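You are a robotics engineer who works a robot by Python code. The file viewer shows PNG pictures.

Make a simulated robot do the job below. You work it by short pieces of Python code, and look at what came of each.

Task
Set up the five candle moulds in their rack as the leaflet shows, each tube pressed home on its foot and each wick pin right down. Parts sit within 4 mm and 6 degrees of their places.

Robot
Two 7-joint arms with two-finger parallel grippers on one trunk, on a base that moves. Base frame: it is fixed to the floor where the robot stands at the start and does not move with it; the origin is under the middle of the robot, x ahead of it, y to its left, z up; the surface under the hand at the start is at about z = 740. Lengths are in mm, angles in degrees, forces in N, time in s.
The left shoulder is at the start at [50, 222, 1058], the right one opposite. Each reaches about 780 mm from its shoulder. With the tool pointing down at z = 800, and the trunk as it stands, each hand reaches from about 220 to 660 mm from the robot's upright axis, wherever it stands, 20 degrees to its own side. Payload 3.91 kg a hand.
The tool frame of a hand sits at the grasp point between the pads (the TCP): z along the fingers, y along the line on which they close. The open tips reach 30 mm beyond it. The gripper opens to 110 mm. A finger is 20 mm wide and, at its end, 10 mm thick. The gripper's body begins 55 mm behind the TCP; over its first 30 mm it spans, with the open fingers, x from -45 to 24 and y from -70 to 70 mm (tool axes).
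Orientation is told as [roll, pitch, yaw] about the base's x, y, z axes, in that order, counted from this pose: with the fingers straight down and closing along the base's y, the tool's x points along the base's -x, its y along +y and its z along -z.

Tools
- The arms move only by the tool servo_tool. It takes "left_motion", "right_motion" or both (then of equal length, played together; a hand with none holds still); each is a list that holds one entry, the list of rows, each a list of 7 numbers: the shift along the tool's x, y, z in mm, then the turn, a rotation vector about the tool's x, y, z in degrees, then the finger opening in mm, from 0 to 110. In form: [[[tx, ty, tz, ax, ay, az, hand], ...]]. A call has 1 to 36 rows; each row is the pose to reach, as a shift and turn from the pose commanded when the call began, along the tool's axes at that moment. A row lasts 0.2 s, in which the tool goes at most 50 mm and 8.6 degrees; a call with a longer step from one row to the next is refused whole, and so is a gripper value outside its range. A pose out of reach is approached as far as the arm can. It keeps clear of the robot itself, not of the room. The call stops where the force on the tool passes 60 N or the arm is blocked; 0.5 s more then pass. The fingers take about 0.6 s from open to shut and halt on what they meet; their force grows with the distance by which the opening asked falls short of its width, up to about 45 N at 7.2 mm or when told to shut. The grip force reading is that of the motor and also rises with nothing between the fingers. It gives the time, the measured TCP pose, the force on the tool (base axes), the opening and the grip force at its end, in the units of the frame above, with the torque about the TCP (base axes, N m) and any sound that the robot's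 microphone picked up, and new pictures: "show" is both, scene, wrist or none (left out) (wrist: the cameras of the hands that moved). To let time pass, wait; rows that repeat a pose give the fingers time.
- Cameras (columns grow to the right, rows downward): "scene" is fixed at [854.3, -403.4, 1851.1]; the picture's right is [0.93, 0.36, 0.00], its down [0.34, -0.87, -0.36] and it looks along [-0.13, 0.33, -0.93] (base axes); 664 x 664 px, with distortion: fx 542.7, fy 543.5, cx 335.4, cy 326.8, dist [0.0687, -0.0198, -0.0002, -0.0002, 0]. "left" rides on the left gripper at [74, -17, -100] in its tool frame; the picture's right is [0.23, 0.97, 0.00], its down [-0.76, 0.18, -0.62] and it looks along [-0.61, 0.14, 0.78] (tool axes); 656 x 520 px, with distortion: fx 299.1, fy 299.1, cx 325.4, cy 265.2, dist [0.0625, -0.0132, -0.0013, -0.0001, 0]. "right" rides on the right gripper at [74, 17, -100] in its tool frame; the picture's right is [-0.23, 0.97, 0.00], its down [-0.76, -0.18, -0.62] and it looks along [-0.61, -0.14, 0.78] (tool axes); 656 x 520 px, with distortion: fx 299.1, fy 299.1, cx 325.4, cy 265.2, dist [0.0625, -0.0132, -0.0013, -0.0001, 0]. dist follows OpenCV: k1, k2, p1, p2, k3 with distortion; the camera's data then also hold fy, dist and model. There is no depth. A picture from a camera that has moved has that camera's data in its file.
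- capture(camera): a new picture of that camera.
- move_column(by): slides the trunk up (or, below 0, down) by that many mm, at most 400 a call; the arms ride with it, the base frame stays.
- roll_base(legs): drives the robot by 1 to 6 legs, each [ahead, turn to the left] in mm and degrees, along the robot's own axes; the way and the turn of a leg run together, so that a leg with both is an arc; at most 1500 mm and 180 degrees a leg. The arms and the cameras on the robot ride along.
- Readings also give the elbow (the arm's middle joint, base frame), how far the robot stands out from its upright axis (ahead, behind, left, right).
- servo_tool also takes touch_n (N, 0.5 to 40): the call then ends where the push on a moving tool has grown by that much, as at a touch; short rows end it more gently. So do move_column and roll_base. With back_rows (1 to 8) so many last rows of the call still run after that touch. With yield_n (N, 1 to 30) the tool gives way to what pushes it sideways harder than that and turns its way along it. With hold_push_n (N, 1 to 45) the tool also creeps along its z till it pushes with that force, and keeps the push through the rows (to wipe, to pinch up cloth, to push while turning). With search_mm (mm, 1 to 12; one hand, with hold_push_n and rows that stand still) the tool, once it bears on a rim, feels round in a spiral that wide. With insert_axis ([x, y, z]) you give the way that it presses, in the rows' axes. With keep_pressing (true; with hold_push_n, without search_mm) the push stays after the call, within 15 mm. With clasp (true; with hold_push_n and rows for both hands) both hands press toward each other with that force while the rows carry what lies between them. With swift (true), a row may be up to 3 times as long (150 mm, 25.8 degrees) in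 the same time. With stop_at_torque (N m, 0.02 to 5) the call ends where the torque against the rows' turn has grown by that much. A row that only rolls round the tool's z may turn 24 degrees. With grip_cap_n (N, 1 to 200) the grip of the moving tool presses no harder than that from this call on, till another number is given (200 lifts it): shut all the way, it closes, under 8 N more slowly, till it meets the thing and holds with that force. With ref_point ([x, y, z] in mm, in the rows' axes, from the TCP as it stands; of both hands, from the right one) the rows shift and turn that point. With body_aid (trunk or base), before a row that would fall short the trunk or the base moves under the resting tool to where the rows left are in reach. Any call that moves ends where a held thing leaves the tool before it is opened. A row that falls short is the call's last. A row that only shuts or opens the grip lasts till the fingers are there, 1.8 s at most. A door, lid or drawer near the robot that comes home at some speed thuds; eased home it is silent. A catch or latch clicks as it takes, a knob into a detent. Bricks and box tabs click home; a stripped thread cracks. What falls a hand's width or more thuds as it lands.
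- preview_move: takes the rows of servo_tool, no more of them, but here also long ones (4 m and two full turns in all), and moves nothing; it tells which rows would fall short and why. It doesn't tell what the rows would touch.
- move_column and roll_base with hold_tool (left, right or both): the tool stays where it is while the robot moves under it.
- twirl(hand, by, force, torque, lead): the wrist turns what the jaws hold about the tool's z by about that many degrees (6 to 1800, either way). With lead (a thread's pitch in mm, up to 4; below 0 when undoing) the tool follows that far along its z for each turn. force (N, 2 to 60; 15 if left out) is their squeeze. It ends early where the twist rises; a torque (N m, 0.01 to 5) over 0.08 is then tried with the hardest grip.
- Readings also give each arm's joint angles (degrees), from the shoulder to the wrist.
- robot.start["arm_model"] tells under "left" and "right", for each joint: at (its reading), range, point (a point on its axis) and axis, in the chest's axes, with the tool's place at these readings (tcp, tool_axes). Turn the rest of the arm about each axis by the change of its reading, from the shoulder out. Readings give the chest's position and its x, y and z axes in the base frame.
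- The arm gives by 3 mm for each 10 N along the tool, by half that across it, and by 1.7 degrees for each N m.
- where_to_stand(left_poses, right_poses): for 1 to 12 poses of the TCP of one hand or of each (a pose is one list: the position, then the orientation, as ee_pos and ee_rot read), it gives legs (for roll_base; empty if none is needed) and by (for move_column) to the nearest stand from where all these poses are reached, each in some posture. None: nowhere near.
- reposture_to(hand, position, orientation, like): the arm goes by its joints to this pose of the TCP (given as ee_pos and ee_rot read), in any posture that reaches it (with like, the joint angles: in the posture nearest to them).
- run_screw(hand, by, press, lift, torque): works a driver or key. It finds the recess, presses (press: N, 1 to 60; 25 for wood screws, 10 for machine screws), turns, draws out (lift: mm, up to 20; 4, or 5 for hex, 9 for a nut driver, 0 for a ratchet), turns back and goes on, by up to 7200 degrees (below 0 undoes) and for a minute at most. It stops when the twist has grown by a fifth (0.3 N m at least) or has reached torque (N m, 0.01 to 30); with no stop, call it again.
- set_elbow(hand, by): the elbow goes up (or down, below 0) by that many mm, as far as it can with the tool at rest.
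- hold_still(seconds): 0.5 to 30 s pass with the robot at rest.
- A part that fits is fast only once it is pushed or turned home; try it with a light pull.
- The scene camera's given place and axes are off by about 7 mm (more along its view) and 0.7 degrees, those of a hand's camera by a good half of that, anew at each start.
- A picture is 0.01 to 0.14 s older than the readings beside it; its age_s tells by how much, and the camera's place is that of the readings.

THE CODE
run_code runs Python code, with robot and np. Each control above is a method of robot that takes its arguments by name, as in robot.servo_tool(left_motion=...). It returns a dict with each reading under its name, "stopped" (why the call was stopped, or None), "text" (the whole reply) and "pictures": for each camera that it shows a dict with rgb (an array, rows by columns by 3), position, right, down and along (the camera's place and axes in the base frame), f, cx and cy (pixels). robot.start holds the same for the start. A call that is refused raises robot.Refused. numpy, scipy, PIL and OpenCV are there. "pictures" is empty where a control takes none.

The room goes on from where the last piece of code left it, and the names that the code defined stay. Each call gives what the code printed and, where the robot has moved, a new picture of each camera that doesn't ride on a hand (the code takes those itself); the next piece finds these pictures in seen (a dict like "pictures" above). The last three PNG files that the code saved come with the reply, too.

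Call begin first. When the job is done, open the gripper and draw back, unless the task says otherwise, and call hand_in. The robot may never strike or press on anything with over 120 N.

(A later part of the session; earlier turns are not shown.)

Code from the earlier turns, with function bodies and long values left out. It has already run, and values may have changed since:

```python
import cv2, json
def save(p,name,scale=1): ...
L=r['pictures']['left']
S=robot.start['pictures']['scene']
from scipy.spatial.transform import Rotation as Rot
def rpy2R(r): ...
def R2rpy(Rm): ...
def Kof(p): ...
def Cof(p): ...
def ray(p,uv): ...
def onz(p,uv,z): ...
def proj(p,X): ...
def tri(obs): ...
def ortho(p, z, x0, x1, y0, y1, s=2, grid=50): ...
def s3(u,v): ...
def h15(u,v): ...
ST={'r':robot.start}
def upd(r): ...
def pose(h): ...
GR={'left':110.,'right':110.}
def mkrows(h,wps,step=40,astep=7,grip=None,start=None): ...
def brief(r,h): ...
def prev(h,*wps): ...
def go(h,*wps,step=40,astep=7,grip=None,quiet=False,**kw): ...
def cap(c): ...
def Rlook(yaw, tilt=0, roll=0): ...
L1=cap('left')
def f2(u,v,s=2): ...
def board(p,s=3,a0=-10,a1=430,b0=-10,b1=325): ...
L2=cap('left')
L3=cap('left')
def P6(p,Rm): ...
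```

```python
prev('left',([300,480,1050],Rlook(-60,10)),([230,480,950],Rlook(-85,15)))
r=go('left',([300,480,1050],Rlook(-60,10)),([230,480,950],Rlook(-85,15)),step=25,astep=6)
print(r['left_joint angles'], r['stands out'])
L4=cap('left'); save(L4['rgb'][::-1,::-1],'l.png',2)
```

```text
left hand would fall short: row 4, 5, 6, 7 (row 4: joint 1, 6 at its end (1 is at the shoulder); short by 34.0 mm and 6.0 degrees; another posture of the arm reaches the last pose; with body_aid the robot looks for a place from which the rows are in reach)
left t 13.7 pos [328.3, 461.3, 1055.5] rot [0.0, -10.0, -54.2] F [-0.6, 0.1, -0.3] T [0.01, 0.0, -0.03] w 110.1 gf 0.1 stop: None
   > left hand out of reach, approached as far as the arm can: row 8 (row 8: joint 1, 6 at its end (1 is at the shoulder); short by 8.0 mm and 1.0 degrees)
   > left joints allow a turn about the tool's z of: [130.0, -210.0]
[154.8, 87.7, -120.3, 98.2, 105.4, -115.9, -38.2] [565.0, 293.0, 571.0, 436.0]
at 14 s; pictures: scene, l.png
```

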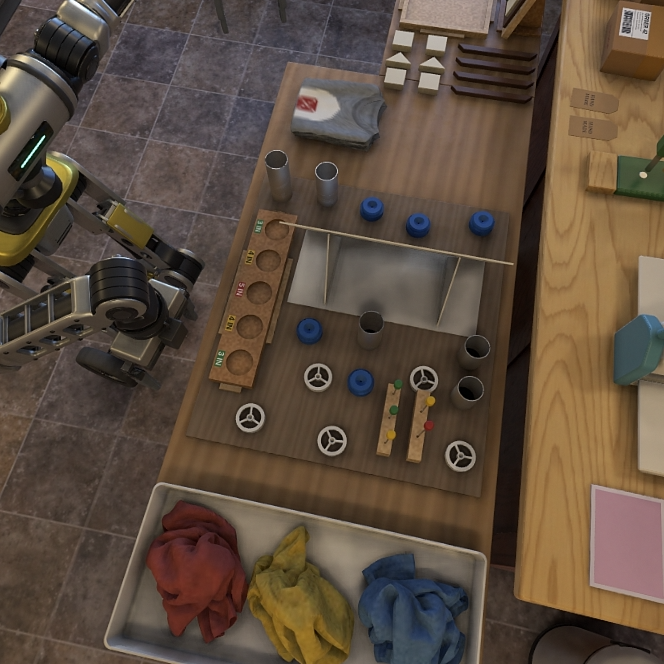

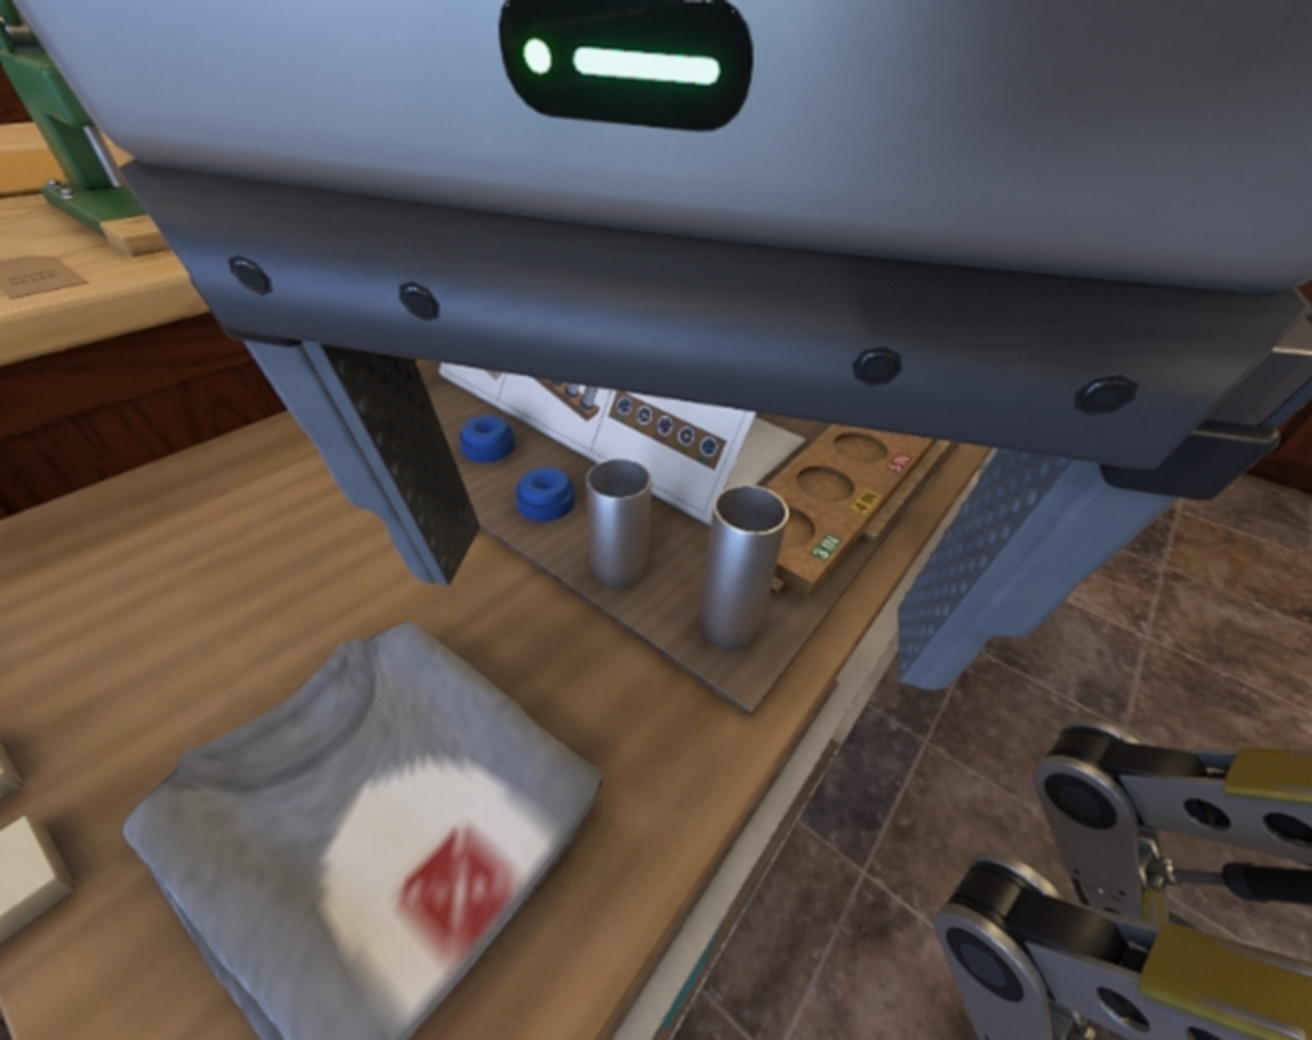

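```python
print('knee L',tri([(S,(186,268)),(L4,f2(1000,925))]))
print('tubeA',tri([(S,s3(320,88)),(L,h15(548,294)),(L4,f2(751,509))]))
print('tubeB',tri([(S,s3(469,124)),(L,h15(541,376)),(L4,f2(619,479))]))
AM=robot.start['arm_model']
def fk(h,q):
    m=AM[h]; Rm=np.eye(3); t=np.zeros(3); pts=[]; axs=[]
    for i in range(7):
        a=np.array(m['axis'][i]); a=a/np.linalg.norm(a); p=np.array(m['point'][i])
        pts.append(Rm@p+t); axs.append(Rm@a)
        Ri=Rot.from_rotvec(a*np.radians(q[i]-m['at'][i])).as_matrix()
        t=Rm@(p-Ri@p)+t; Rm=Rm@Ri
    T=np.array(m['tool_axes']).T
    return Rm@np.array(m['tcp'])+t, Rm@T, np.array(pts), np.array(axs)
def chest():
    r=ST['r']; return np.array(r['chest position']), np.array(r['chest axes']).T
cp,cR=chest()
for h in ['left','right']:
    p,Rm,pts,ax=fk(h,ST['r'][h+'_joint angles']); print(cp+cR@p,R2rpy(cR@Rm),pose(h)[0],ST['r'][h+'_ee_rot']); print(cp+pts@cR.T, ST['r'][h+'_elbow'])
print(ST['r']['text'])
```

```text
knee L (array([168.8 , 119.61, 418.38]), [array([-4.5, -0.7]), array([7.2, 3.2])])
tubeA (array([448.89, 268.14, 865.98]), [array([-3.2, -1.3]), array([-3.7,  1.1]), array([ 5.1, -1.2])])
tubeB (array([556.4 , 297.61, 839.04]), [array([-1.9, -1. ]), array([-3.2,  0.6]), array([ 3.3, -1.2])])
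[ 327.12  461.24 1056.34] [  0.12 -10.06 -54.15] [ 328.3  461.3 1055.5] [0.0, -10.0, -54.2]
[[  49.    158.   1059.37]
 [  49.    222.4  1059.36]
 [  50.49  311.61 1062.55]
 [  70.54  519.04 1081.4 ]
 [ 148.16  522.54 1134.79]
 [ 307.38  487.9  1243.42]
 [ 313.09  480.17 1189.27]] [71.4, 518.3, 1080.3]
[ 515.86 -242.69 1089.14] [-0.02  0.08  0.06] [ 519.2 -242.9 1088.5] [-0.1, -0.1, 0.0]
[[  49.   -157.6  1059.4 ]
 [  49.   -222.   1059.41]
 [ 118.43 -271.54 1085.79]
 [ 289.73 -370.74 1153.9 ]
 [ 368.99 -341.41 1195.68]
 [ 516.16 -242.7  1279.14]
 [ 516.07 -242.72 1224.14]] [290.0, -372.0, 1154.7]
clock: 13.7
left_ee_pos: [328.3, 461.3, 1055.5]
left_ee_rot: [0.0, -10.0, -54.2]
left_ft_force: [-0.6, 0.1, -0.3]
left_wrist_torque: [0.01, 0.0, -0.03]
left_width: 110.1
left_finger_force: 0.1
left_joint angles: [154.8, 87.7, -120.3, 98.2, 105.4, -115.9, -38.2]
left_elbow: [71.4, 518.3, 1080.3]
left hand out of reach, approached as far as the arm can: row 8 (row 8: joint 1, 6 at its end (1 is at the shoulder); short by 8.0 mm and 1.0 degrees)
right_ee_pos: [519.2, -242.9, 1088.5]
right_ee_rot: [-0.1, -0.1, 0.0]
right_ft_force: [0.6, -1.0, -0.3]
right_wrist_torque: [0.04, 0.02, 0.0]
right_width: 110.3
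right_finger_force: 0.1
right_joint angles: [110.8, 33.7, -81.6, 64.5, -82.1, 115.3, -146.2]
right_elbow: [290.0, -372.0, 1154.7]
left joints allow a turn about the tool's z of: [130.0, -210.0]
trunk travel left (down, up): [-300.0, 182.0]
robot x, y, heading: [4.4, 0.1, 0.1]
stands out: [565.0, 293.0, 571.0, 436.0]
chest position: [-1.0, 0.2, 1059.4]
chest axes: [[1.0, 0.0, -0.0003], [0.0, 1.0, -0.0001], [0.0003, 0.0001, 1.0]]
at 14 s; pictures: none, as the robot has not moved
```

```python
TH=9.6
U=np.array([np.cos(np.radians(TH)),np.sin(np.radians(TH)),0]); V=np.array([-U[1],U[0],0]); Z=np.array([0,0,1.])
def W(u,v,z): return u*U+v*V+z*Z
def uv(p): p=np.array(p,float); return np.stack([p@U,p@V,p[...,2]],-1)
def go(h,*wps,step=30,astep=6,grip=None,quiet=False,check=True,**kw):
    if grip is not None: GR[h]=float(grip)
    rows=mkrows(h,wps,step,astep)
    assert len(rows)<=36,len(rows)
    if check:
        t=robot.preview_move(**{h+'_motion':[rows]})['text']
        if 'every row is in reach' not in t: raise RuntimeError(t)
    r=upd(robot.servo_tool(**{h+'_motion':[rows]},**kw))
    if not quiet or r['stopped']: brief(r,h)
    return r
def brief(r,h):
    print(h,'t',r['clock'],'uvz',uv(r[h+'_ee_pos']),'rot',r[h+'_ee_rot'],'F',np.round(uv(r[h+'_ft_force']),1),'T',r[h+'_wrist_torque'],'w',r[h+'_width'],'gf',r[h+'_finger_force'],'elb',np.round(uv(r[h+'_elbow'])),'q',r[h+'_joint angles'],'stop:',r['stopped'])
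    known=('clock','left_','right_','trunk travel','robot x','stands out','chest','left joints allow','right joints allow')
    for l in r['text'].split('\n'):
        if l.strip() and not l.startswith(known): print('   >',l)
r=prev('left',([380,400,1060],Rlook(0,20))); print(r.keys())
r=go('left',([400,400,1060],Rlook(0,15)),([350,420,1060],Rlook(70,30)))
L5=cap('left'); save(L5['rgb'][::-1,::-1],'l.png',1.5)
r=go('right',([450,-330,1050],Rlook(-30,10)),([350,-420,1050],Rlook(-85,25)))
R5=cap('right'); save(R5['rgb'][::-1,::-1],'r.png',1.5)
save(ortho(S,0,-500,700,-1300,1000,0.5,grid=200),'o.png')
```

```text
every row is in reach
dict_keys(['stopped', 'text', 'every row is in reach', 'pictures'])
left t 18.6 uvz [ 414.5   357.38 1060.9 ] rot [-0.3, -29.7, 70.3] F [-0.5  0.3 -0.1] T [-0.03, 0.0, 0.0] w 110.1 gf 0.0 elb [ 186.  481. 1136.] q [152.7, 74.5, -124.3, 118.5, 85.6, -115.4, 102.0] stop: None
right t 22.2 uvz [ 272.57 -472.17 1050.8 ] rot [0.2, -24.9, -84.9] F [-0.1 -0.6  0.1] T [0.01, 0.05, 0.0] w 110.3 gf 0.0 elb [  26. -512. 1150.] q [151.9, 72.0, -128.1, 114.0, -88.7, 115.6, -64.1] stop: None
at 22 s; pictures: scene, l.png, r.png, o.png
```

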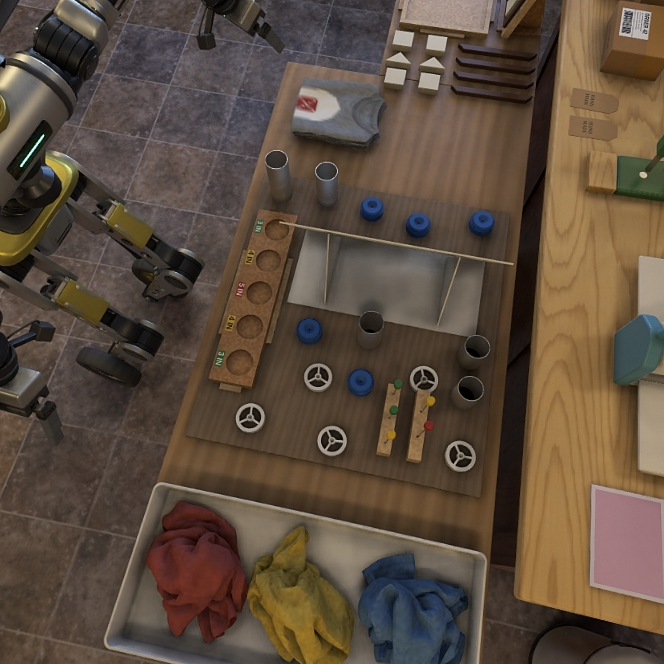

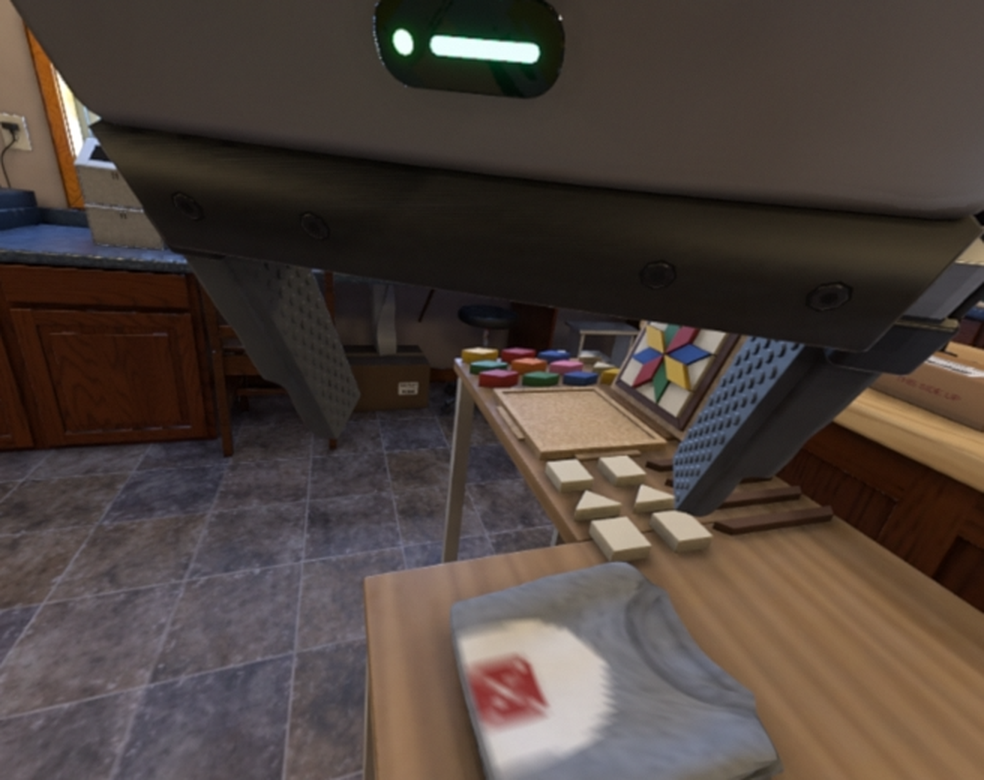

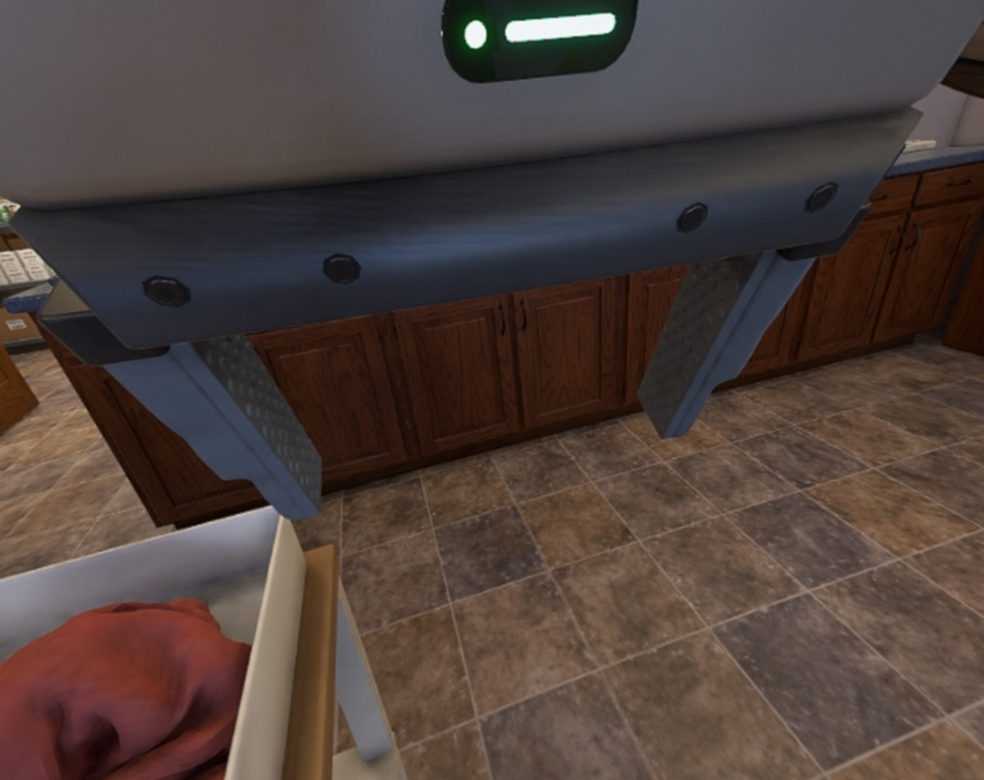

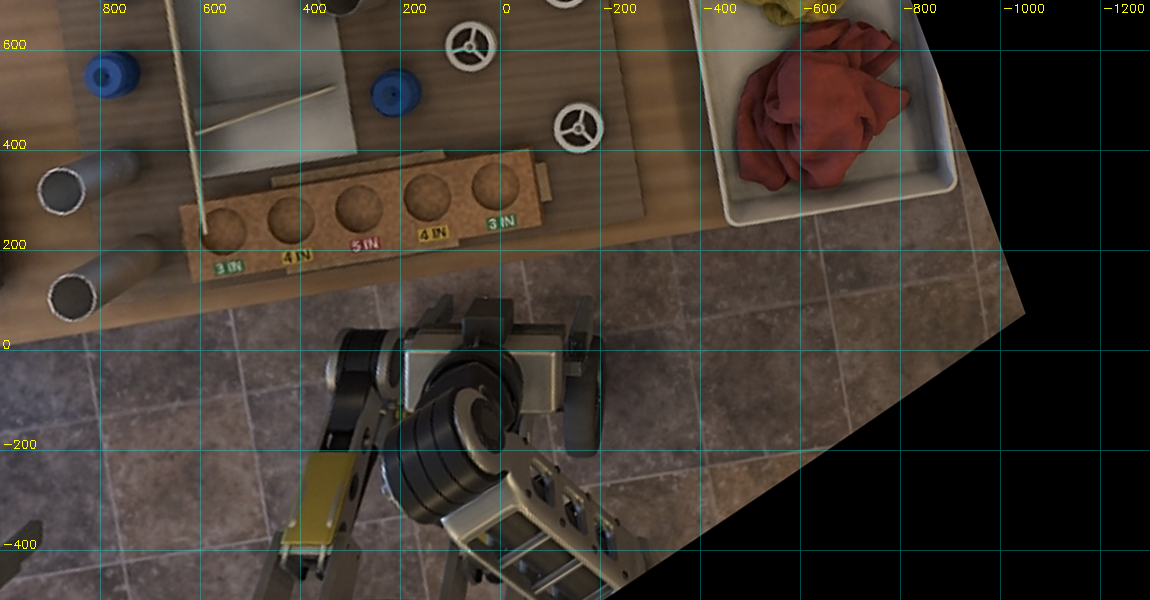

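```python
for q in [(335,548),(333,770)]: print('edge',uv(onz(R5,f2(*q,1.5),740)))
for q in [(368,578),(370,770)]: print('edge',uv(onz(L5,f2(*q,1.5),740)))
for q in [(100,107),(700,160),(960,170)]: print('edge',uv(onz(L,h15(*q),740)))
for z in [0,100,200,300,400,500]: print(z,'shelf',uv(onz(R5,f2(402,770,1.5),z)),uv(onz(L,h15(400,77),z)),uv(onz(L4,f2(790,830),z)))
for q in [(330,490),(600,420),(900,345)]: print('cab',uv(onz(R5,f2(*q,1.5),0)))
r=go('right',([420,-330,1050],Rlook(-40,10)),([400,-230,1040],Rlook(0,10)))
r=go('left',([380,330,1050],Rlook(30,15)),([340,250,1000],Rlook(0,10)))
print(r['stands out'])
```

```text
edge [ 398.96 -769.7   740.  ]
edge [ 393.17 -563.8   740.  ]
edge [399.17 610.04 740.  ]
edge [392.21 446.53 740.  ]
edge [ 391.24 -226.18  740.  ]
edge [394.1  345.53 740.  ]
edge [393.27 602.03 740.  ]
0 shelf [ 447.02 -912.05    0.  ] [401.93 -63.24   0.  ] [400.32 -38.69   0.  ]
100 shelf [ 433.6  -862.79  100.  ] [394.27 -47.89 100.  ] [395.42   6.03 100.  ]
200 shelf [ 420.18 -813.53  200.  ] [386.6  -32.53 200.  ] [390.51  50.75 200.  ]
300 shelf [ 406.75 -764.27  300.  ] [378.93 -17.18 300.  ] [385.61  95.46 300.  ]
400 shelf [ 393.33 -715.02  400.  ] [371.26  -1.83 400.  ] [380.71 140.18 400.  ]
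500 shelf [ 379.91 -665.76  500.  ] [363.6   13.52 500.  ] [375.81 184.9  500.  ]
cab [  628.35 -1892.17     0.  ]
cab [ -531.72 -1895.41     0.  ]
cab [-2191.84 -1905.4      0.  ]
right t 25.7 uvz [ 356.4  -293.14 1039.5 ] rot [-0.2, -9.6, 0.2] F [-0.2  0.   0. ] T [0.01, -0.02, 0.01] w 110.3 gf 0.1 elb [ 108. -475. 1193.] q [137.3, 53.4, -114.3, 112.1, -67.5, 88.7, -126.4] stop: None
left t 28.9 uvz [ 376.32  190.41 1000.2 ] rot [0.1, -10.0, -0.2] F [-0.9  1.   0.3] T [0.01, 0.0, 0.0] w 110.1 gf 0.1 elb [ 220.  457. 1160.] q [141.1, 66.2, -117.8, 129.3, 108.6, -88.5, 58.7] stop: None
[435.0, 293.0, 554.0, 520.0]
at 29 s; pictures: scene
```

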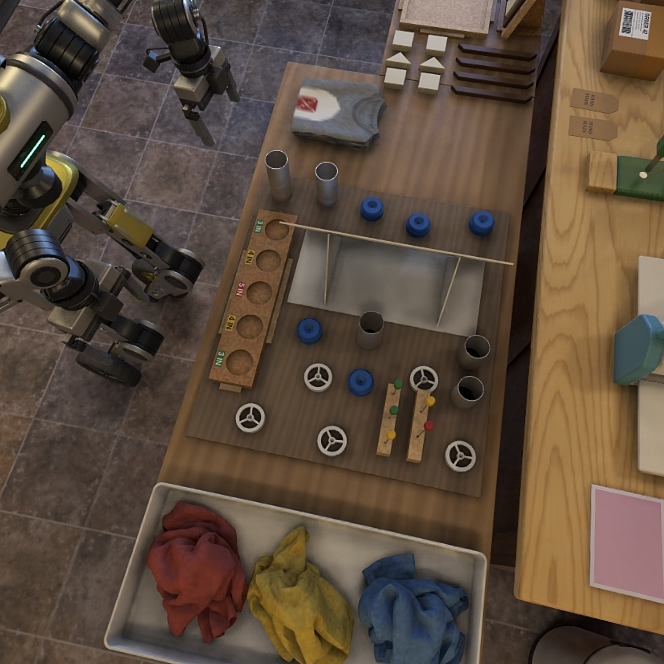

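```python
def base():
    x,y,hd=ST['r']['robot x, y, heading']; q=uv([x,y,0]); return q[0],q[1],hd-TH
def roll(legs,**kw):
    r=upd(robot.roll_base(legs=legs,**kw)); print('base u,v,head',np.round(base(),1),'chest',uv(r['chest position']),r['stopped'],r['stands out'])
    known=('clock','left_','right_','trunk travel','robot x','stands out','chest','left joints allow','right joints allow')
    for l in r['text'].split('\n'):
        if l.strip() and not l.startswith(known): print('   >',l)
    return r
r=roll([[0,99.5]])
r=roll([[-700,0]])
```

```text
base u,v,head [-3.3  0.3 89.6] chest [  -0.67    0.22 1059.4 ] None [436.0, 293.0, 554.0, 520.0]
base u,v,head [  -3.9 -708.7   89.6] chest [  -4.66 -707.53 1059.3 ] None [436.0, 293.0, 555.0, 520.0]
at 37 s; pictures: scene
```

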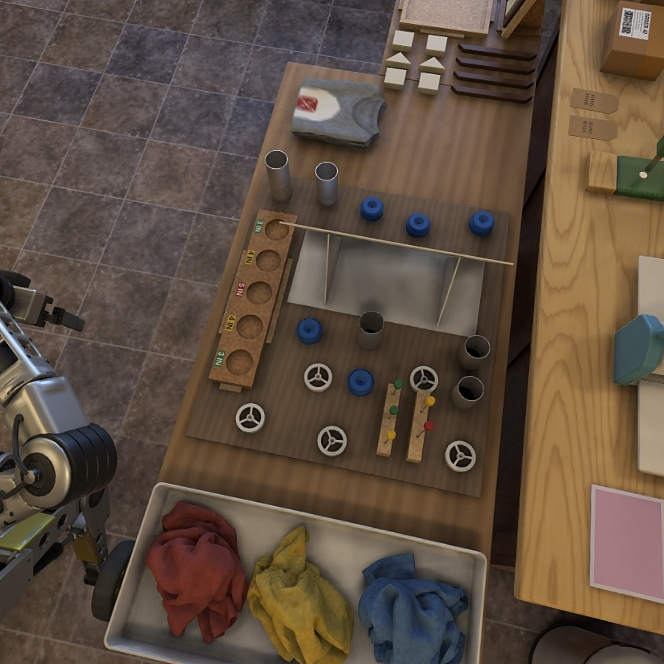

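```python
S1=seen['scene']
for q in [(93,605),(108,560),(120,541),(133,543),(105,620)]: print(q,[np.round(uv(onz(S1,q,z))) for z in (100,150,200)])
save(S1['rgb'][450:664,0:220],'s.png',4)
r=roll([[0,-19.6],[200,0]])
```

```text
(93, 605) [array([ 138., -844.,  100.]), array([ 156., -836.,  150.]), array([ 174., -827.,  200.])]
(108, 560) [array([ 137., -728.,  100.]), array([ 155., -723.,  150.]), array([ 174., -717.,  200.])]
(120, 541) [array([ 153., -673.,  100.]), array([ 171., -670.,  150.]), array([ 189., -666.,  200.])]
(133, 543) [array([ 192., -672.,  100.]), array([ 209., -668.,  150.]), array([ 225., -664.,  200.])]
(105, 620) [array([ 184., -873.,  100.]), array([ 201., -864.,  150.]), array([ 218., -854.,  200.])]
base u,v,head [  61.5 -519.1   69.7] chest [  64.06 -520.68 1059.4 ] None [436.0, 293.0, 554.0, 520.0]
at 40 s; pictures: scene, s.png
```

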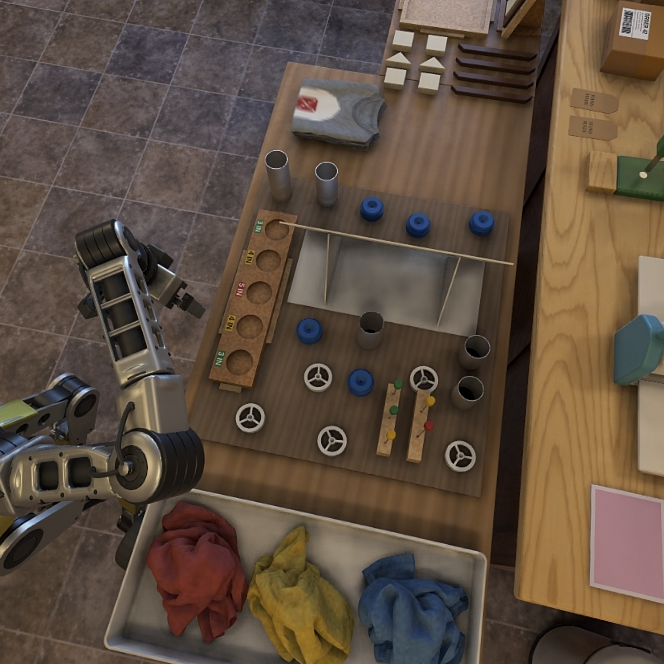

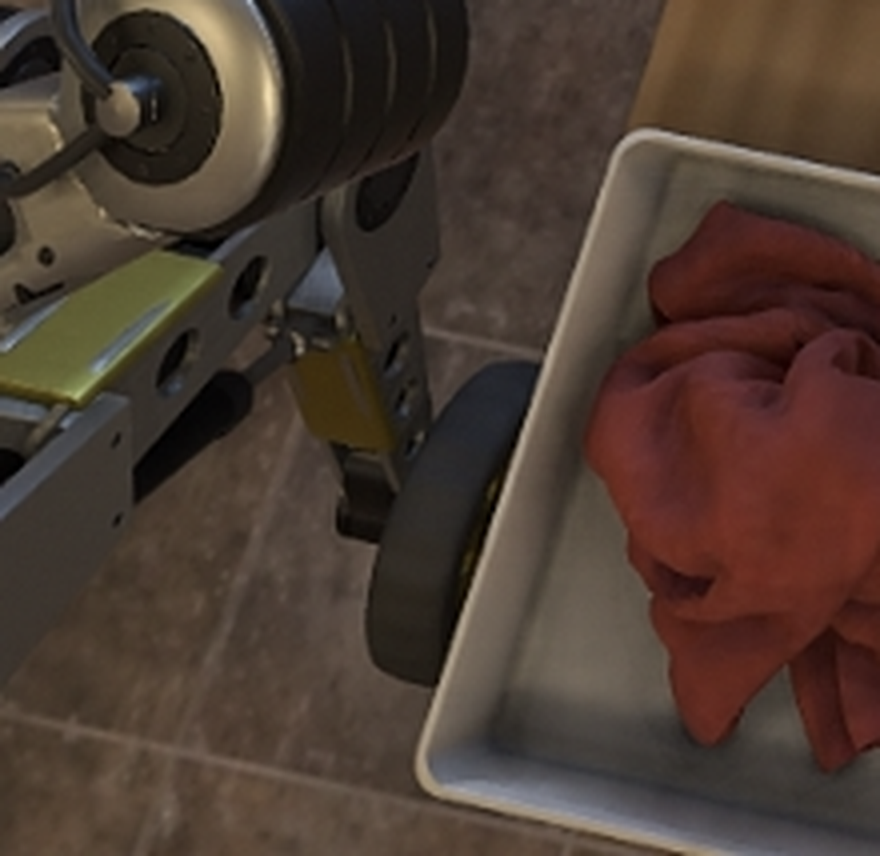

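```python
r=roll([[55,0],[200,20.3]])
brief(r,'right'); brief(r,'left')
```

```text
base u,v,head [ 108.7 -376.7   79.6] chest [ 106.93 -375.79 1060.6 ] stopped in leg 2: the robot was blocked (the scanner: something stands in the base's way); the commanded pose is now the measured one [436.0, 293.0, 554.0, 520.0]
   > stops so far: 1
   > stopped in leg 2: the robot was blocked (the scanner: something stands in the base's way); the commanded pose is now the measured one
right t 45.8 uvz [ 404.29  -22.03 1038.1 ] rot [0.0, -9.6, 89.2] F [-0.1 -0.9 -0.3] T [0.0, 0.01, 0.02] w 110.3 gf 0.2 elb [ 582. -273. 1195.] q [137.0, 53.4, -114.1, 112.0, -67.6, 88.6, -126.2] stop: stopped in leg 2: the robot was blocked (the scanner: something stands in the base's way); the commanded pose is now the measured one
   > stops so far: 1
   > stopped in leg 2: the robot was blocked (the scanner: something stands in the base's way); the commanded pose is now the measured one
left t 45.8 uvz [ -77.57    2.47 1000.3 ] rot [-0.1, -10.0, 89.1] F [-0.5  0.1 -0.3] T [-0.03, -0.06, 0.0] w 110.1 gf 0.0 elb [-346. -145. 1156.] q [140.9, 66.3, -117.5, 129.3, 108.7, -88.4, 58.9] stop: stopped in leg 2: the robot was blocked (the scanner: something stands in the base's way); the commanded pose is now the measured one
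   > stops so far: 1
   > stopped in leg 2: the robot was blocked (the scanner: something stands in the base's way); the commanded pose is now the measured one
at 46 s; pictures: scene
```

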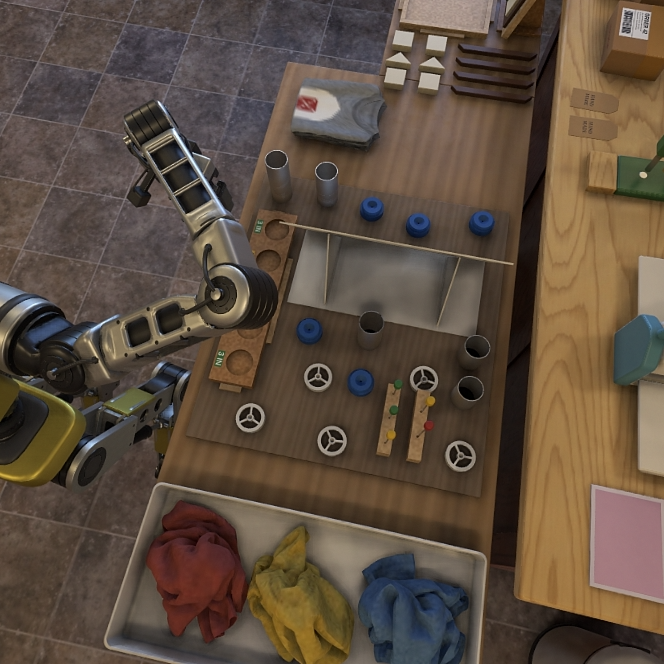

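```python
def RT(yaw,tilt=0,roll=0): return Rlook(yaw+TH,tilt,roll)
VIEWS=[]
def view(h='right'):
    r=robot.capture(camera=h); p=dict(r['pictures'][h]); 
    upd(r)
    p['tcp'],p['R']=pose(h); p['hand']=h; p['w']=ST['r'][h+'_width']; VIEWS.append(p); return p
def show(p,name,s=2,rows=330): save(p['rgb'][:rows][::-1,::-1],name,s)
print(robot.capture(camera='right').keys())
r=go('right',(W(480,-200,1040),RT(50,5)),(W(620,-330,980),RT(5,0)))
p=view(); show(p,'a.png')
r=go('right',(W(800,-300,1000),RT(5,10)))
p=view(); show(p,'b.png')
r=go('right',(W(800,-400,980),RT(45,10)))
p=view(); show(p,'c.png')
```

```text
dict_keys(['stopped', 'text', 'taken', 'pictures'])
Traceback (most recent call last):
  File "code15", line 10, in <module>
    r=go('right',(W(480,-200,1040),RT(50,5)),(W(620,-330,980),RT(5,0)))
  File "code10", line 12, in go
    if 'every row is in reach' not in t: raise RuntimeError(t)
                                         ^^^^^^^^^^^^^^^^^^^^^
RuntimeError: right hand would fall short: row 7, 8, 9, 10, 11, 12, 13, 14, 15 (row 7: joint 1, 6 at its end (1 is at the shoulder); short by 8.0 mm and 1.0 degrees; another posture of the arm reaches the last pose; with body_aid the robot looks for a place from which the rows are in reach)
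at 46 s; pictures: scene
```

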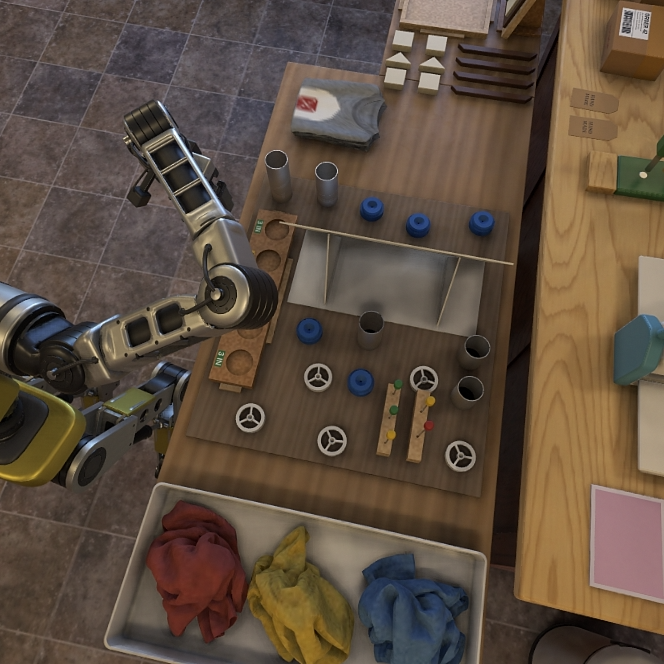

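```python
def rotm(a,t):
    K=np.array([[0,-a[2],a[1]],[a[2],0,-a[0]],[-a[1],a[0],0]]); return np.eye(3)+np.sin(t)*K+(1-np.cos(t))*K@K
AMn={h:dict(axis=np.array(AM[h]['axis'])/np.linalg.norm(AM[h]['axis'],axis=1,keepdims=True),point=np.array(AM[h]['point']),at=np.array(AM[h]['at']),tcp=np.array(AM[h]['tcp']),T=np.array(AM[h]['tool_axes']).T,rng=np.array(AM[h]['range'])) for h in AM}
def fk(h,q):
    m=AMn[h]; Rm=np.eye(3); t=np.zeros(3); pts=np.zeros((7,3)); axs=np.zeros((7,3))
    for i in range(7):
        a=m['axis'][i]; p=m['point'][i]; pts[i]=Rm@p+t; axs[i]=Rm@a
        Ri=rotm(a,np.radians(q[i]-m['at'][i])); t=Rm@(p-Ri@p)+t; Rm=Rm@Ri
    return Rm@m['tcp']+t, Rm@m['T'], pts, axs
def ik(h,p,Rm,q0,ch=None,it=60):
    cp,cR=chest() if ch is None else ch
    pt=cR.T@(np.array(p)-cp); Rt=cR.T@Rm; q=np.array(q0,float); rng=AMn[h]['rng']
    for k in range(it):
        pp,RR,pts,axs=fk(h,q)
        e=np.r_[(pt-pp)/300,Rot.from_matrix(Rt@RR.T).as_rotvec()]
        if np.linalg.norm(e)<1e-3: return q,True,cp+pts@cR.T
        J=np.r_[np.cross(axs,pp-pts).T/300,axs.T]
        for _ in range(2):
            dq=np.degrees(J.T@np.linalg.solve(J@J.T+1e-3*np.eye(6),e))
            bl=((q<=rng[:,0]+1e-6)&(dq<0))|((q>=rng[:,1]-1e-6)&(dq>0))
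            if not bl.any(): break
            J[:,bl]=0
        dq*=min(1,25/max(1e-9,np.abs(dq).max())); q=np.clip(q+dq,rng[:,0],rng[:,1])
    return q,False,cp+pts@cR.T
def mkchest(u,v,hd,z): return W(u,v,z),Rot.from_euler('z',hd+TH,degrees=True).as_matrix()
def sols(h,p,Rm,ch=None,n=40,seed=0):
    rs=np.random.RandomState(seed); rng=AMn[h]['rng']; out=[]
    for i in range(n):
        q,ok,pts=ik(h,p,Rm,rs.uniform(rng[:,0],rng[:,1]),ch,40)
        if ok: out.append((min((q-rng[:,0]).min(),(rng[:,1]-q).min()),q,uv(pts[3])))
    return sorted(out,key=lambda a:-a[0])
for z in (1058,1200):
  for nm,p,Rm in [('view',W(620,-330,980),RT(5,0)),('W1',W(558,-354,775),RT(0,0)),('W5',W(968,-392,775),RT(0,28))]:
    print(z,nm)
    for m,q,e in sorted(sols('right',p,Rm,mkchest(108,-376,80,z),n=30),key=lambda a:a[1][0])[::2]: print('   ',round(m),np.round(q),np.round(e))
```

```text
1058 view
    1 [ 54. 146. -59. 125. 120. -80.  59.] [ 479. -579. 1208.]
    7 [  67.  140.  -60.  125.  -67.   92. -115.] [ 503. -593. 1152.]
    2 [ 87.  16.  64. 125.  77. 113. 112.] [ 481. -105. 1054.]
    2 [  88.   16.   65.  125. -104. -113.  -67.] [ 481. -105. 1055.]
    2 [  94.  130.  -67.  125.  -77.  113. -108.] [ 541. -582. 1052.]
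    15 [ 100.   11.   69.  125. -109. -100.  -64.] [ 457.  -99. 1113.]
    19 [132.   3.  84. 125.  52.  70. 132.] [ 407. -155. 1257.]
1058 W1
    4 [ -62.   25.   62.  139. -118.   99. -111.] [ 437. -614.  928.]
    5 [ -56.   22.   62.  139.   59. -105.   65.] [ 424. -601.  898.]
    2 [ -48.   18.   63.  139.   55. -113.   60.] [ 409. -580.  864.]
    5 [-16. 137. -71. 139. 153.   5.  31.] [ 560. -343. 1253.]
    0 [ 48.  -2.  99. 139. 127. 115. 127.] [ 384. -152.  855.]
    1 [  48.   -2.   99.  139.  -54. -114.  -53.] [ 385. -150.  858.]
    5 [  53.  133. -101.  139. -104.   46.  -91.] [ 535. -557. 1169.]
    5 [ 64.   2. 106. 139. 118. 100. 118.] [ 410. -110.  923.]
    5 [  80.  139. -112.  139. -107.   66.  -98.] [ 504. -609. 1089.]
    5 [ 88.  11. 114. 139. -70. -76. -73.] [ 459.  -94. 1042.]
    1 [  99.  146. -117.  139. -111.   82. -104.] [ 473. -626. 1011.]
    5 [165.  43. 109. 139. 156.   5.  28.] [ 560. -344. 1254.]
    5 [165.  43. 109. 139. 158.   5.  26.] [ 560. -345. 1254.]
1058 W5
    0 [ -66.  109.  -51.   45. -133.  -32.  -26.] [ 631. -335. 1080.]
    15 [ -42.   68.   53.   45. -118.   58. -157.] [ 603. -470.  977.]
    29 [-37.  66.  54.  45.  57. -60.  22.] [ 601. -467.  967.]
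    0 [  -7.   58.   67.   45. -157.   71. -172.] [ 593. -421.  918.]
    42 [ 17.  54.  81.  45.  -6. -73.  -7.] [ 594. -362.  909.]
    43 [ 24.  54.  86.  45. -15. -72. -11.] [ 595. -344.  913.]
    43 [ 36.  54.  94.  45. -31. -69. -19.] [ 600. -318.  929.]
    43 [ 53.  56. 104.  45. -52. -62. -27.] [ 609. -292.  963.]
    15 [  63.   99. -110.   45.  -63.   36. -157.] [ 623. -445. 1065.]
    24 [ 68.  58. 113.  45. 111.  55. 148.] [ 616. -285.  997.]
    17 [  73.  100. -115.   45.  -68.   38. -155.] [ 621. -451. 1060.]
    20 [102.  67. 127.  45.  65.  37. 149.] [ 629. -315. 1066.]
    0 [164.  80. 117.  45. 164. -28.   5.] [ 630. -399. 1090.]
    0 [ 170.  121. -114.   45.   26.  -70.    9.] [ 593. -427.  921.]
1200 view
    0 [ -66.   41.   76.  129.   77. -103.   66.] [ 510. -590. 1110.]
    4 [ -62.   40.   75.  129.   76. -106.   65.] [ 508. -585. 1095.]
    6 [ -60.   40.   75.  129. -105.  107. -115.] [ 507. -583. 1089.]
    2 [ -1. 145. -71. 129. 150. -20.  29.] [ 519. -387. 1434.]
    1 [  60.    9.   87.  129.  -71. -114.  -59.] [ 447. -128. 1058.]
    4 [  64.    9.   88.  129.  -73. -111.  -60.] [ 448. -120. 1073.]
    10 [ 70.   9.  90. 129. 104. 105. 119.] [ 449. -108. 1099.]
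    15 [ 80.   9.  93. 129. -81. -95. -63.] [ 453.  -96. 1150.]
    12 [  85.  135.  -95.  129.  -93.   81. -111.] [ 522. -598. 1215.]
    15 [108.  13. 102. 129.  86.  66. 115.] [ 469. -113. 1286.]
1200 W1
    3 [-63. 116. -33. 121. 156.  21.  35.] [ 623. -299. 1241.]
    12 [ -54.   20.   38.  121. -138.   81. -119.] [ 412. -595. 1026.]
    0 [ -49.  109.  -41.  121.   -4.  -18. -172.] [ 630. -342. 1245.]
    21 [-39.   4.  48. 121.  30. -94.  43.] [ 341. -544.  961.]
    7 [   1.  -16.   80.  121.   -3. -105.   -1.] [ 275. -348.  908.]
    6 [   8.  -17.   87.  121.   -9. -104.   -9.] [ 277. -312.  912.]
    6 [  19.  -17.   96.  121.  -17. -102.  -20.] [ 287. -264.  924.]
    23 [  49.  103. -122.  121. -138.   28.  -55.] [ 616. -462. 1226.]
    21 [ 55.  -2. 126. 121. -41. -82. -54.] [ 382. -132. 1021.]
    13 [  65.  106. -134.  121. -135.   32.  -63.] [ 609. -484. 1218.]
    8 [ 73.  14. 139. 121. 131.  65. 108.] [ 466. -116. 1100.]
    0 [ 87.  32. 147. 121. 129.  47.  90.] [ 542. -152. 1171.]
    0 [116.  63. 147. 121. 154.  21.  37.] [ 623. -295. 1240.]
    0 [122.  67. 144. 121. 164.  19.  24.] [ 627. -318. 1243.]
1200 W5
at 46 s; pictures: none, as the robot has not moved
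```

```python
r=upd(robot.move_column(by=100)); brief(r,'right'); print(r['stands out'],r['chest position'],r['trunk travel left (down, up)'],base())
for wps in [[(W(480,-120,1080),RT(50,5)),(W(620,-250,1000),RT(20,0))],
            [(W(480,-120,1080),RT(50,5)),(W(620,-250,1000),RT(20,0)),(W(800,-300,1000),RT(10,10))],
            [(W(480,-120,1080),RT(50,5)),(W(620,-250,1000),RT(20,0)),(W(800,-300,1000),RT(10,10)),(W(850,-420,1000),RT(10,10))],
            [(W(480,-120,1080),RT(50,5)),(W(620,-250,1000),RT(20,0)),(W(620,-360,900),RT(10,0))]]:
    prev('right',*wps)
```

```text
right t 47.5 uvz [ 404.59  -20.86 1137.6 ] rot [0.0, -9.6, 89.2] F [-0.3  0.5 -0.2] T [0.01, -0.03, 0.0] w 110.3 gf 0.0 elb [ 587. -271. 1295.] q [137.0, 53.4, -114.0, 112.0, -67.6, 88.7, -126.2] stop: None
   > stops so far: 1
[436.0, 293.0, 554.0, 520.0] [168.3, -351.6, 1159.0] [-402.0, 81.0] (np.float64(108.6999280871869), np.float64(-376.7030868387468), 79.60000000000001)
every row is in reach
every row is in reach
every row is in reach
every row is in reach
at 48 s; pictures: scene
```

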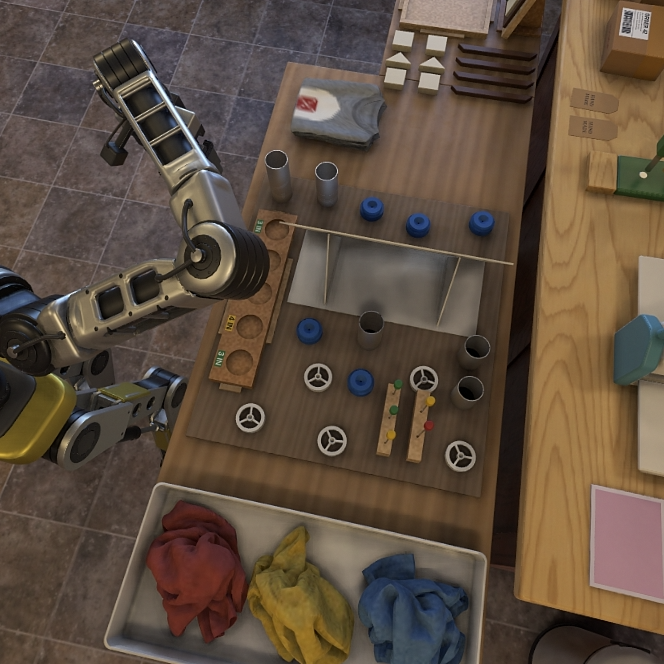

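```python
def view(h='right'):
    p=dict(robot.capture(camera=h)['pictures'][h])
    p['tcp'],p['R']=pose(h); p['hand']=h; p['w']=ST['r'][h+'_width']; VIEWS.append(p); return p
_brief=brief
def brief(r,h):
    print(h,'t',r['clock'],'uvz',uv(r[h+'_ee_pos']),'rot',r[h+'_ee_rot'],'F',np.round(uv(r[h+'_ft_force']),1),'T',r[h+'_wrist_torque'],'w',r[h+'_width'],'gf',r[h+'_finger_force'],'elb',np.round(uv(r[h+'_elbow'])),'q',np.round(r[h+'_joint angles']),'stop:',r['stopped'])
    known=('clock','left_','right_','trunk travel','robot x','stands out','chest','left joints allow','right joints allow','stops so far')
    for l in r['text'].split('\n'):
        if l.strip() and not l.startswith(known) and l!=r['stopped']: print('   >',l)
r=go('right',(W(480,-120,1080),RT(50,5)),(W(620,-250,1000),RT(20,0)))
p=view(); show(p,'a.png')
r=go('right',(W(800,-300,1000),RT(10,10)))
p=view(); show(p,'b.png')
r=go('right',(W(850,-400,990),RT(40,15)))
p=view(); show(p,'c.png')
```

```text
right t 50.5 uvz [ 620.6  -250.61  999.8 ] rot [0.3, 0.1, 29.5] F [ 0.2  0.2 -0.6] T [-0.04, -0.01, 0.01] w 110.3 gf 0.0 elb [ 584. -528. 1115.] q [ 112.  118.  -98.  124.  -92.  105. -114.] stop: None
right t 52.4 uvz [ 798.81 -298.5  1002.9 ] rot [-0.2, -10.3, 20.0] F [ 0.1 -0.5  0.4] T [0.0, 0.03, 0.05] w 110.3 gf 0.0 elb [ 587. -526. 1141.] q [ 100.  116.  -89.   92. -101.   93. -136.] stop: None
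Traceback (most recent call last):
  File "code18", line 15, in <module>
    r=go('right',(W(850,-400,990),RT(40,15)))
  File "code10", line 12, in go
    if 'every row is in reach' not in t: raise RuntimeError(t)
                                         ^^^^^^^^^^^^^^^^^^^^^
RuntimeError: right hand would fall short: row 5, 6 (row 5: joint 7 at its end (1 is at the shoulder); short by 14.0 mm and 4.0 degrees; another posture of the arm reaches the last pose; with body_aid the robot looks for a place from which the rows are in reach)
at 52 s; pictures: scene, a.png, b.png
```

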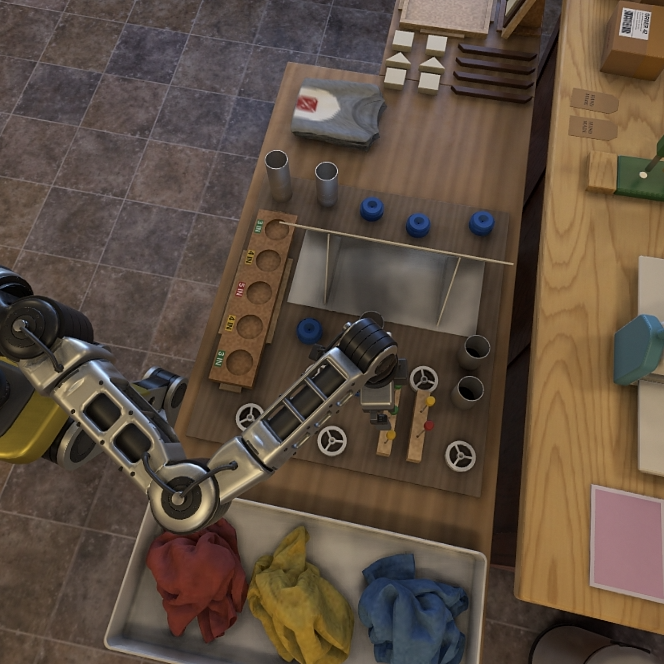

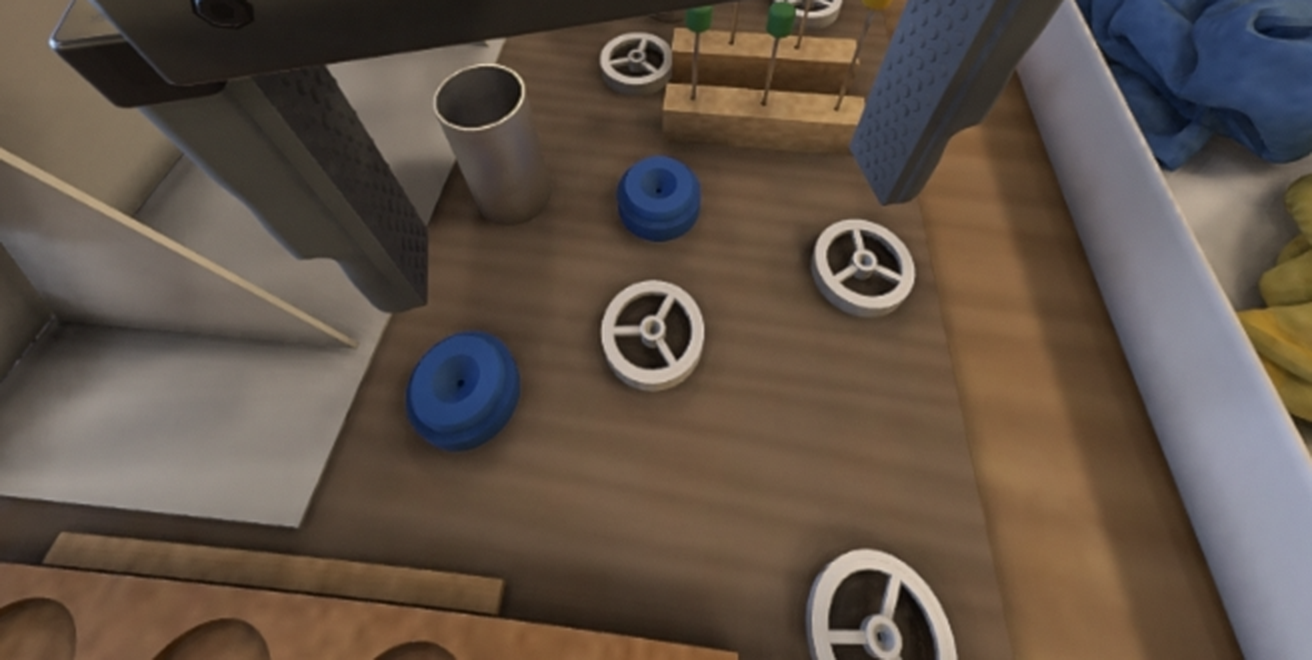

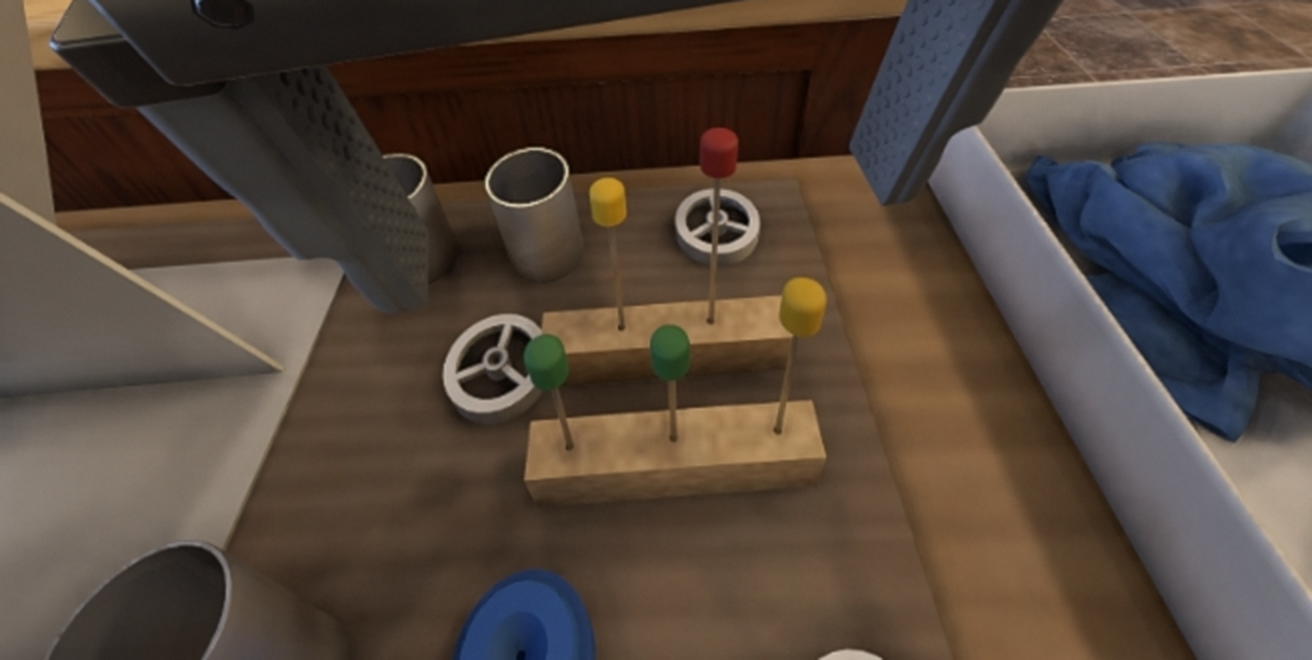

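```python
seq=[(W(860,-380,990),RT(0,5)),(W(860,-300,990),RT(-45,5)),(W(690,-300,960),RT(-90,0)),(W(720,-300,930),RT(-150,-10)),(W(660,-310,900),RT(-180,-5))]
for w in seq:
    try:
        r=go('right',w); p=view()
    except RuntimeError as e: print(e)
def sheet(ps,name,cols=2,s=1):
    ims=[np.ascontiguousarray(p['rgb'][:330][::-1,::-1]) for p in ps]
    while len(ims)%cols: ims.append(np.zeros_like(ims[0]))
    save(np.vstack([np.hstack(ims[i:i+cols]) for i in range(0,len(ims),cols)]),name,s)
sheet(VIEWS[2:],'a.png')
```

```text
right t 53.7 uvz [ 862.74 -382.23  989.5 ] rot [0.1, -5.1, 9.4] F [ 0.7 -1.   0.2] T [0.02, 0.0, 0.0] w 110.3 gf 0.1 elb [ 593. -518. 1142.] q [  97.  114.  -87.   67.  -99.   93. -148.] stop: None
right t 55.6 uvz [ 856.82 -299.08  989.8 ] rot [-0.3, -4.8, -35.7] F [ 0.1 -1.  -0.1] T [0.01, 0.04, 0.0] w 110.3 gf 0.1 elb [ 616. -456. 1151.] q [ 94. 102. -87.  64. -98.  95. -94.] stop: None
right t 57.7 uvz [ 690.81 -299.6   959.6 ] rot [0.4, -0.1, -80.2] F [-0.4  0.4  0. ] T [0.01, 0.01, 0.01] w 110.3 gf 0.0 elb [ 561. -560. 1128.] q [ 99. 124. -94. 112. -94.  94. -23.] stop: None
right t 60.3 uvz [ 720.89 -301.65  929.9 ] rot [-0.4, 10.0, -140.8] F [-0.7 -0.5  0.7] T [0.04, 0.02, 0.04] w 110.3 gf 0.1 elb [ 549. -569. 1110.] q [ 105.  128. -104.  111. -104.   83.   34.] stop: None
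right t 62.0 uvz [ 659.35 -310.51  900.3 ] rot [0.4, 5.0, -170.4] F [0.6 0.1 0. ] T [0.01, 0.02, 0.01] w 110.3 gf 0.2 elb [ 539. -580. 1100.] q [ 105.  131. -109.  122. -107.   88.   73.] stop: None
at 62 s; pictures: scene, a.png
```

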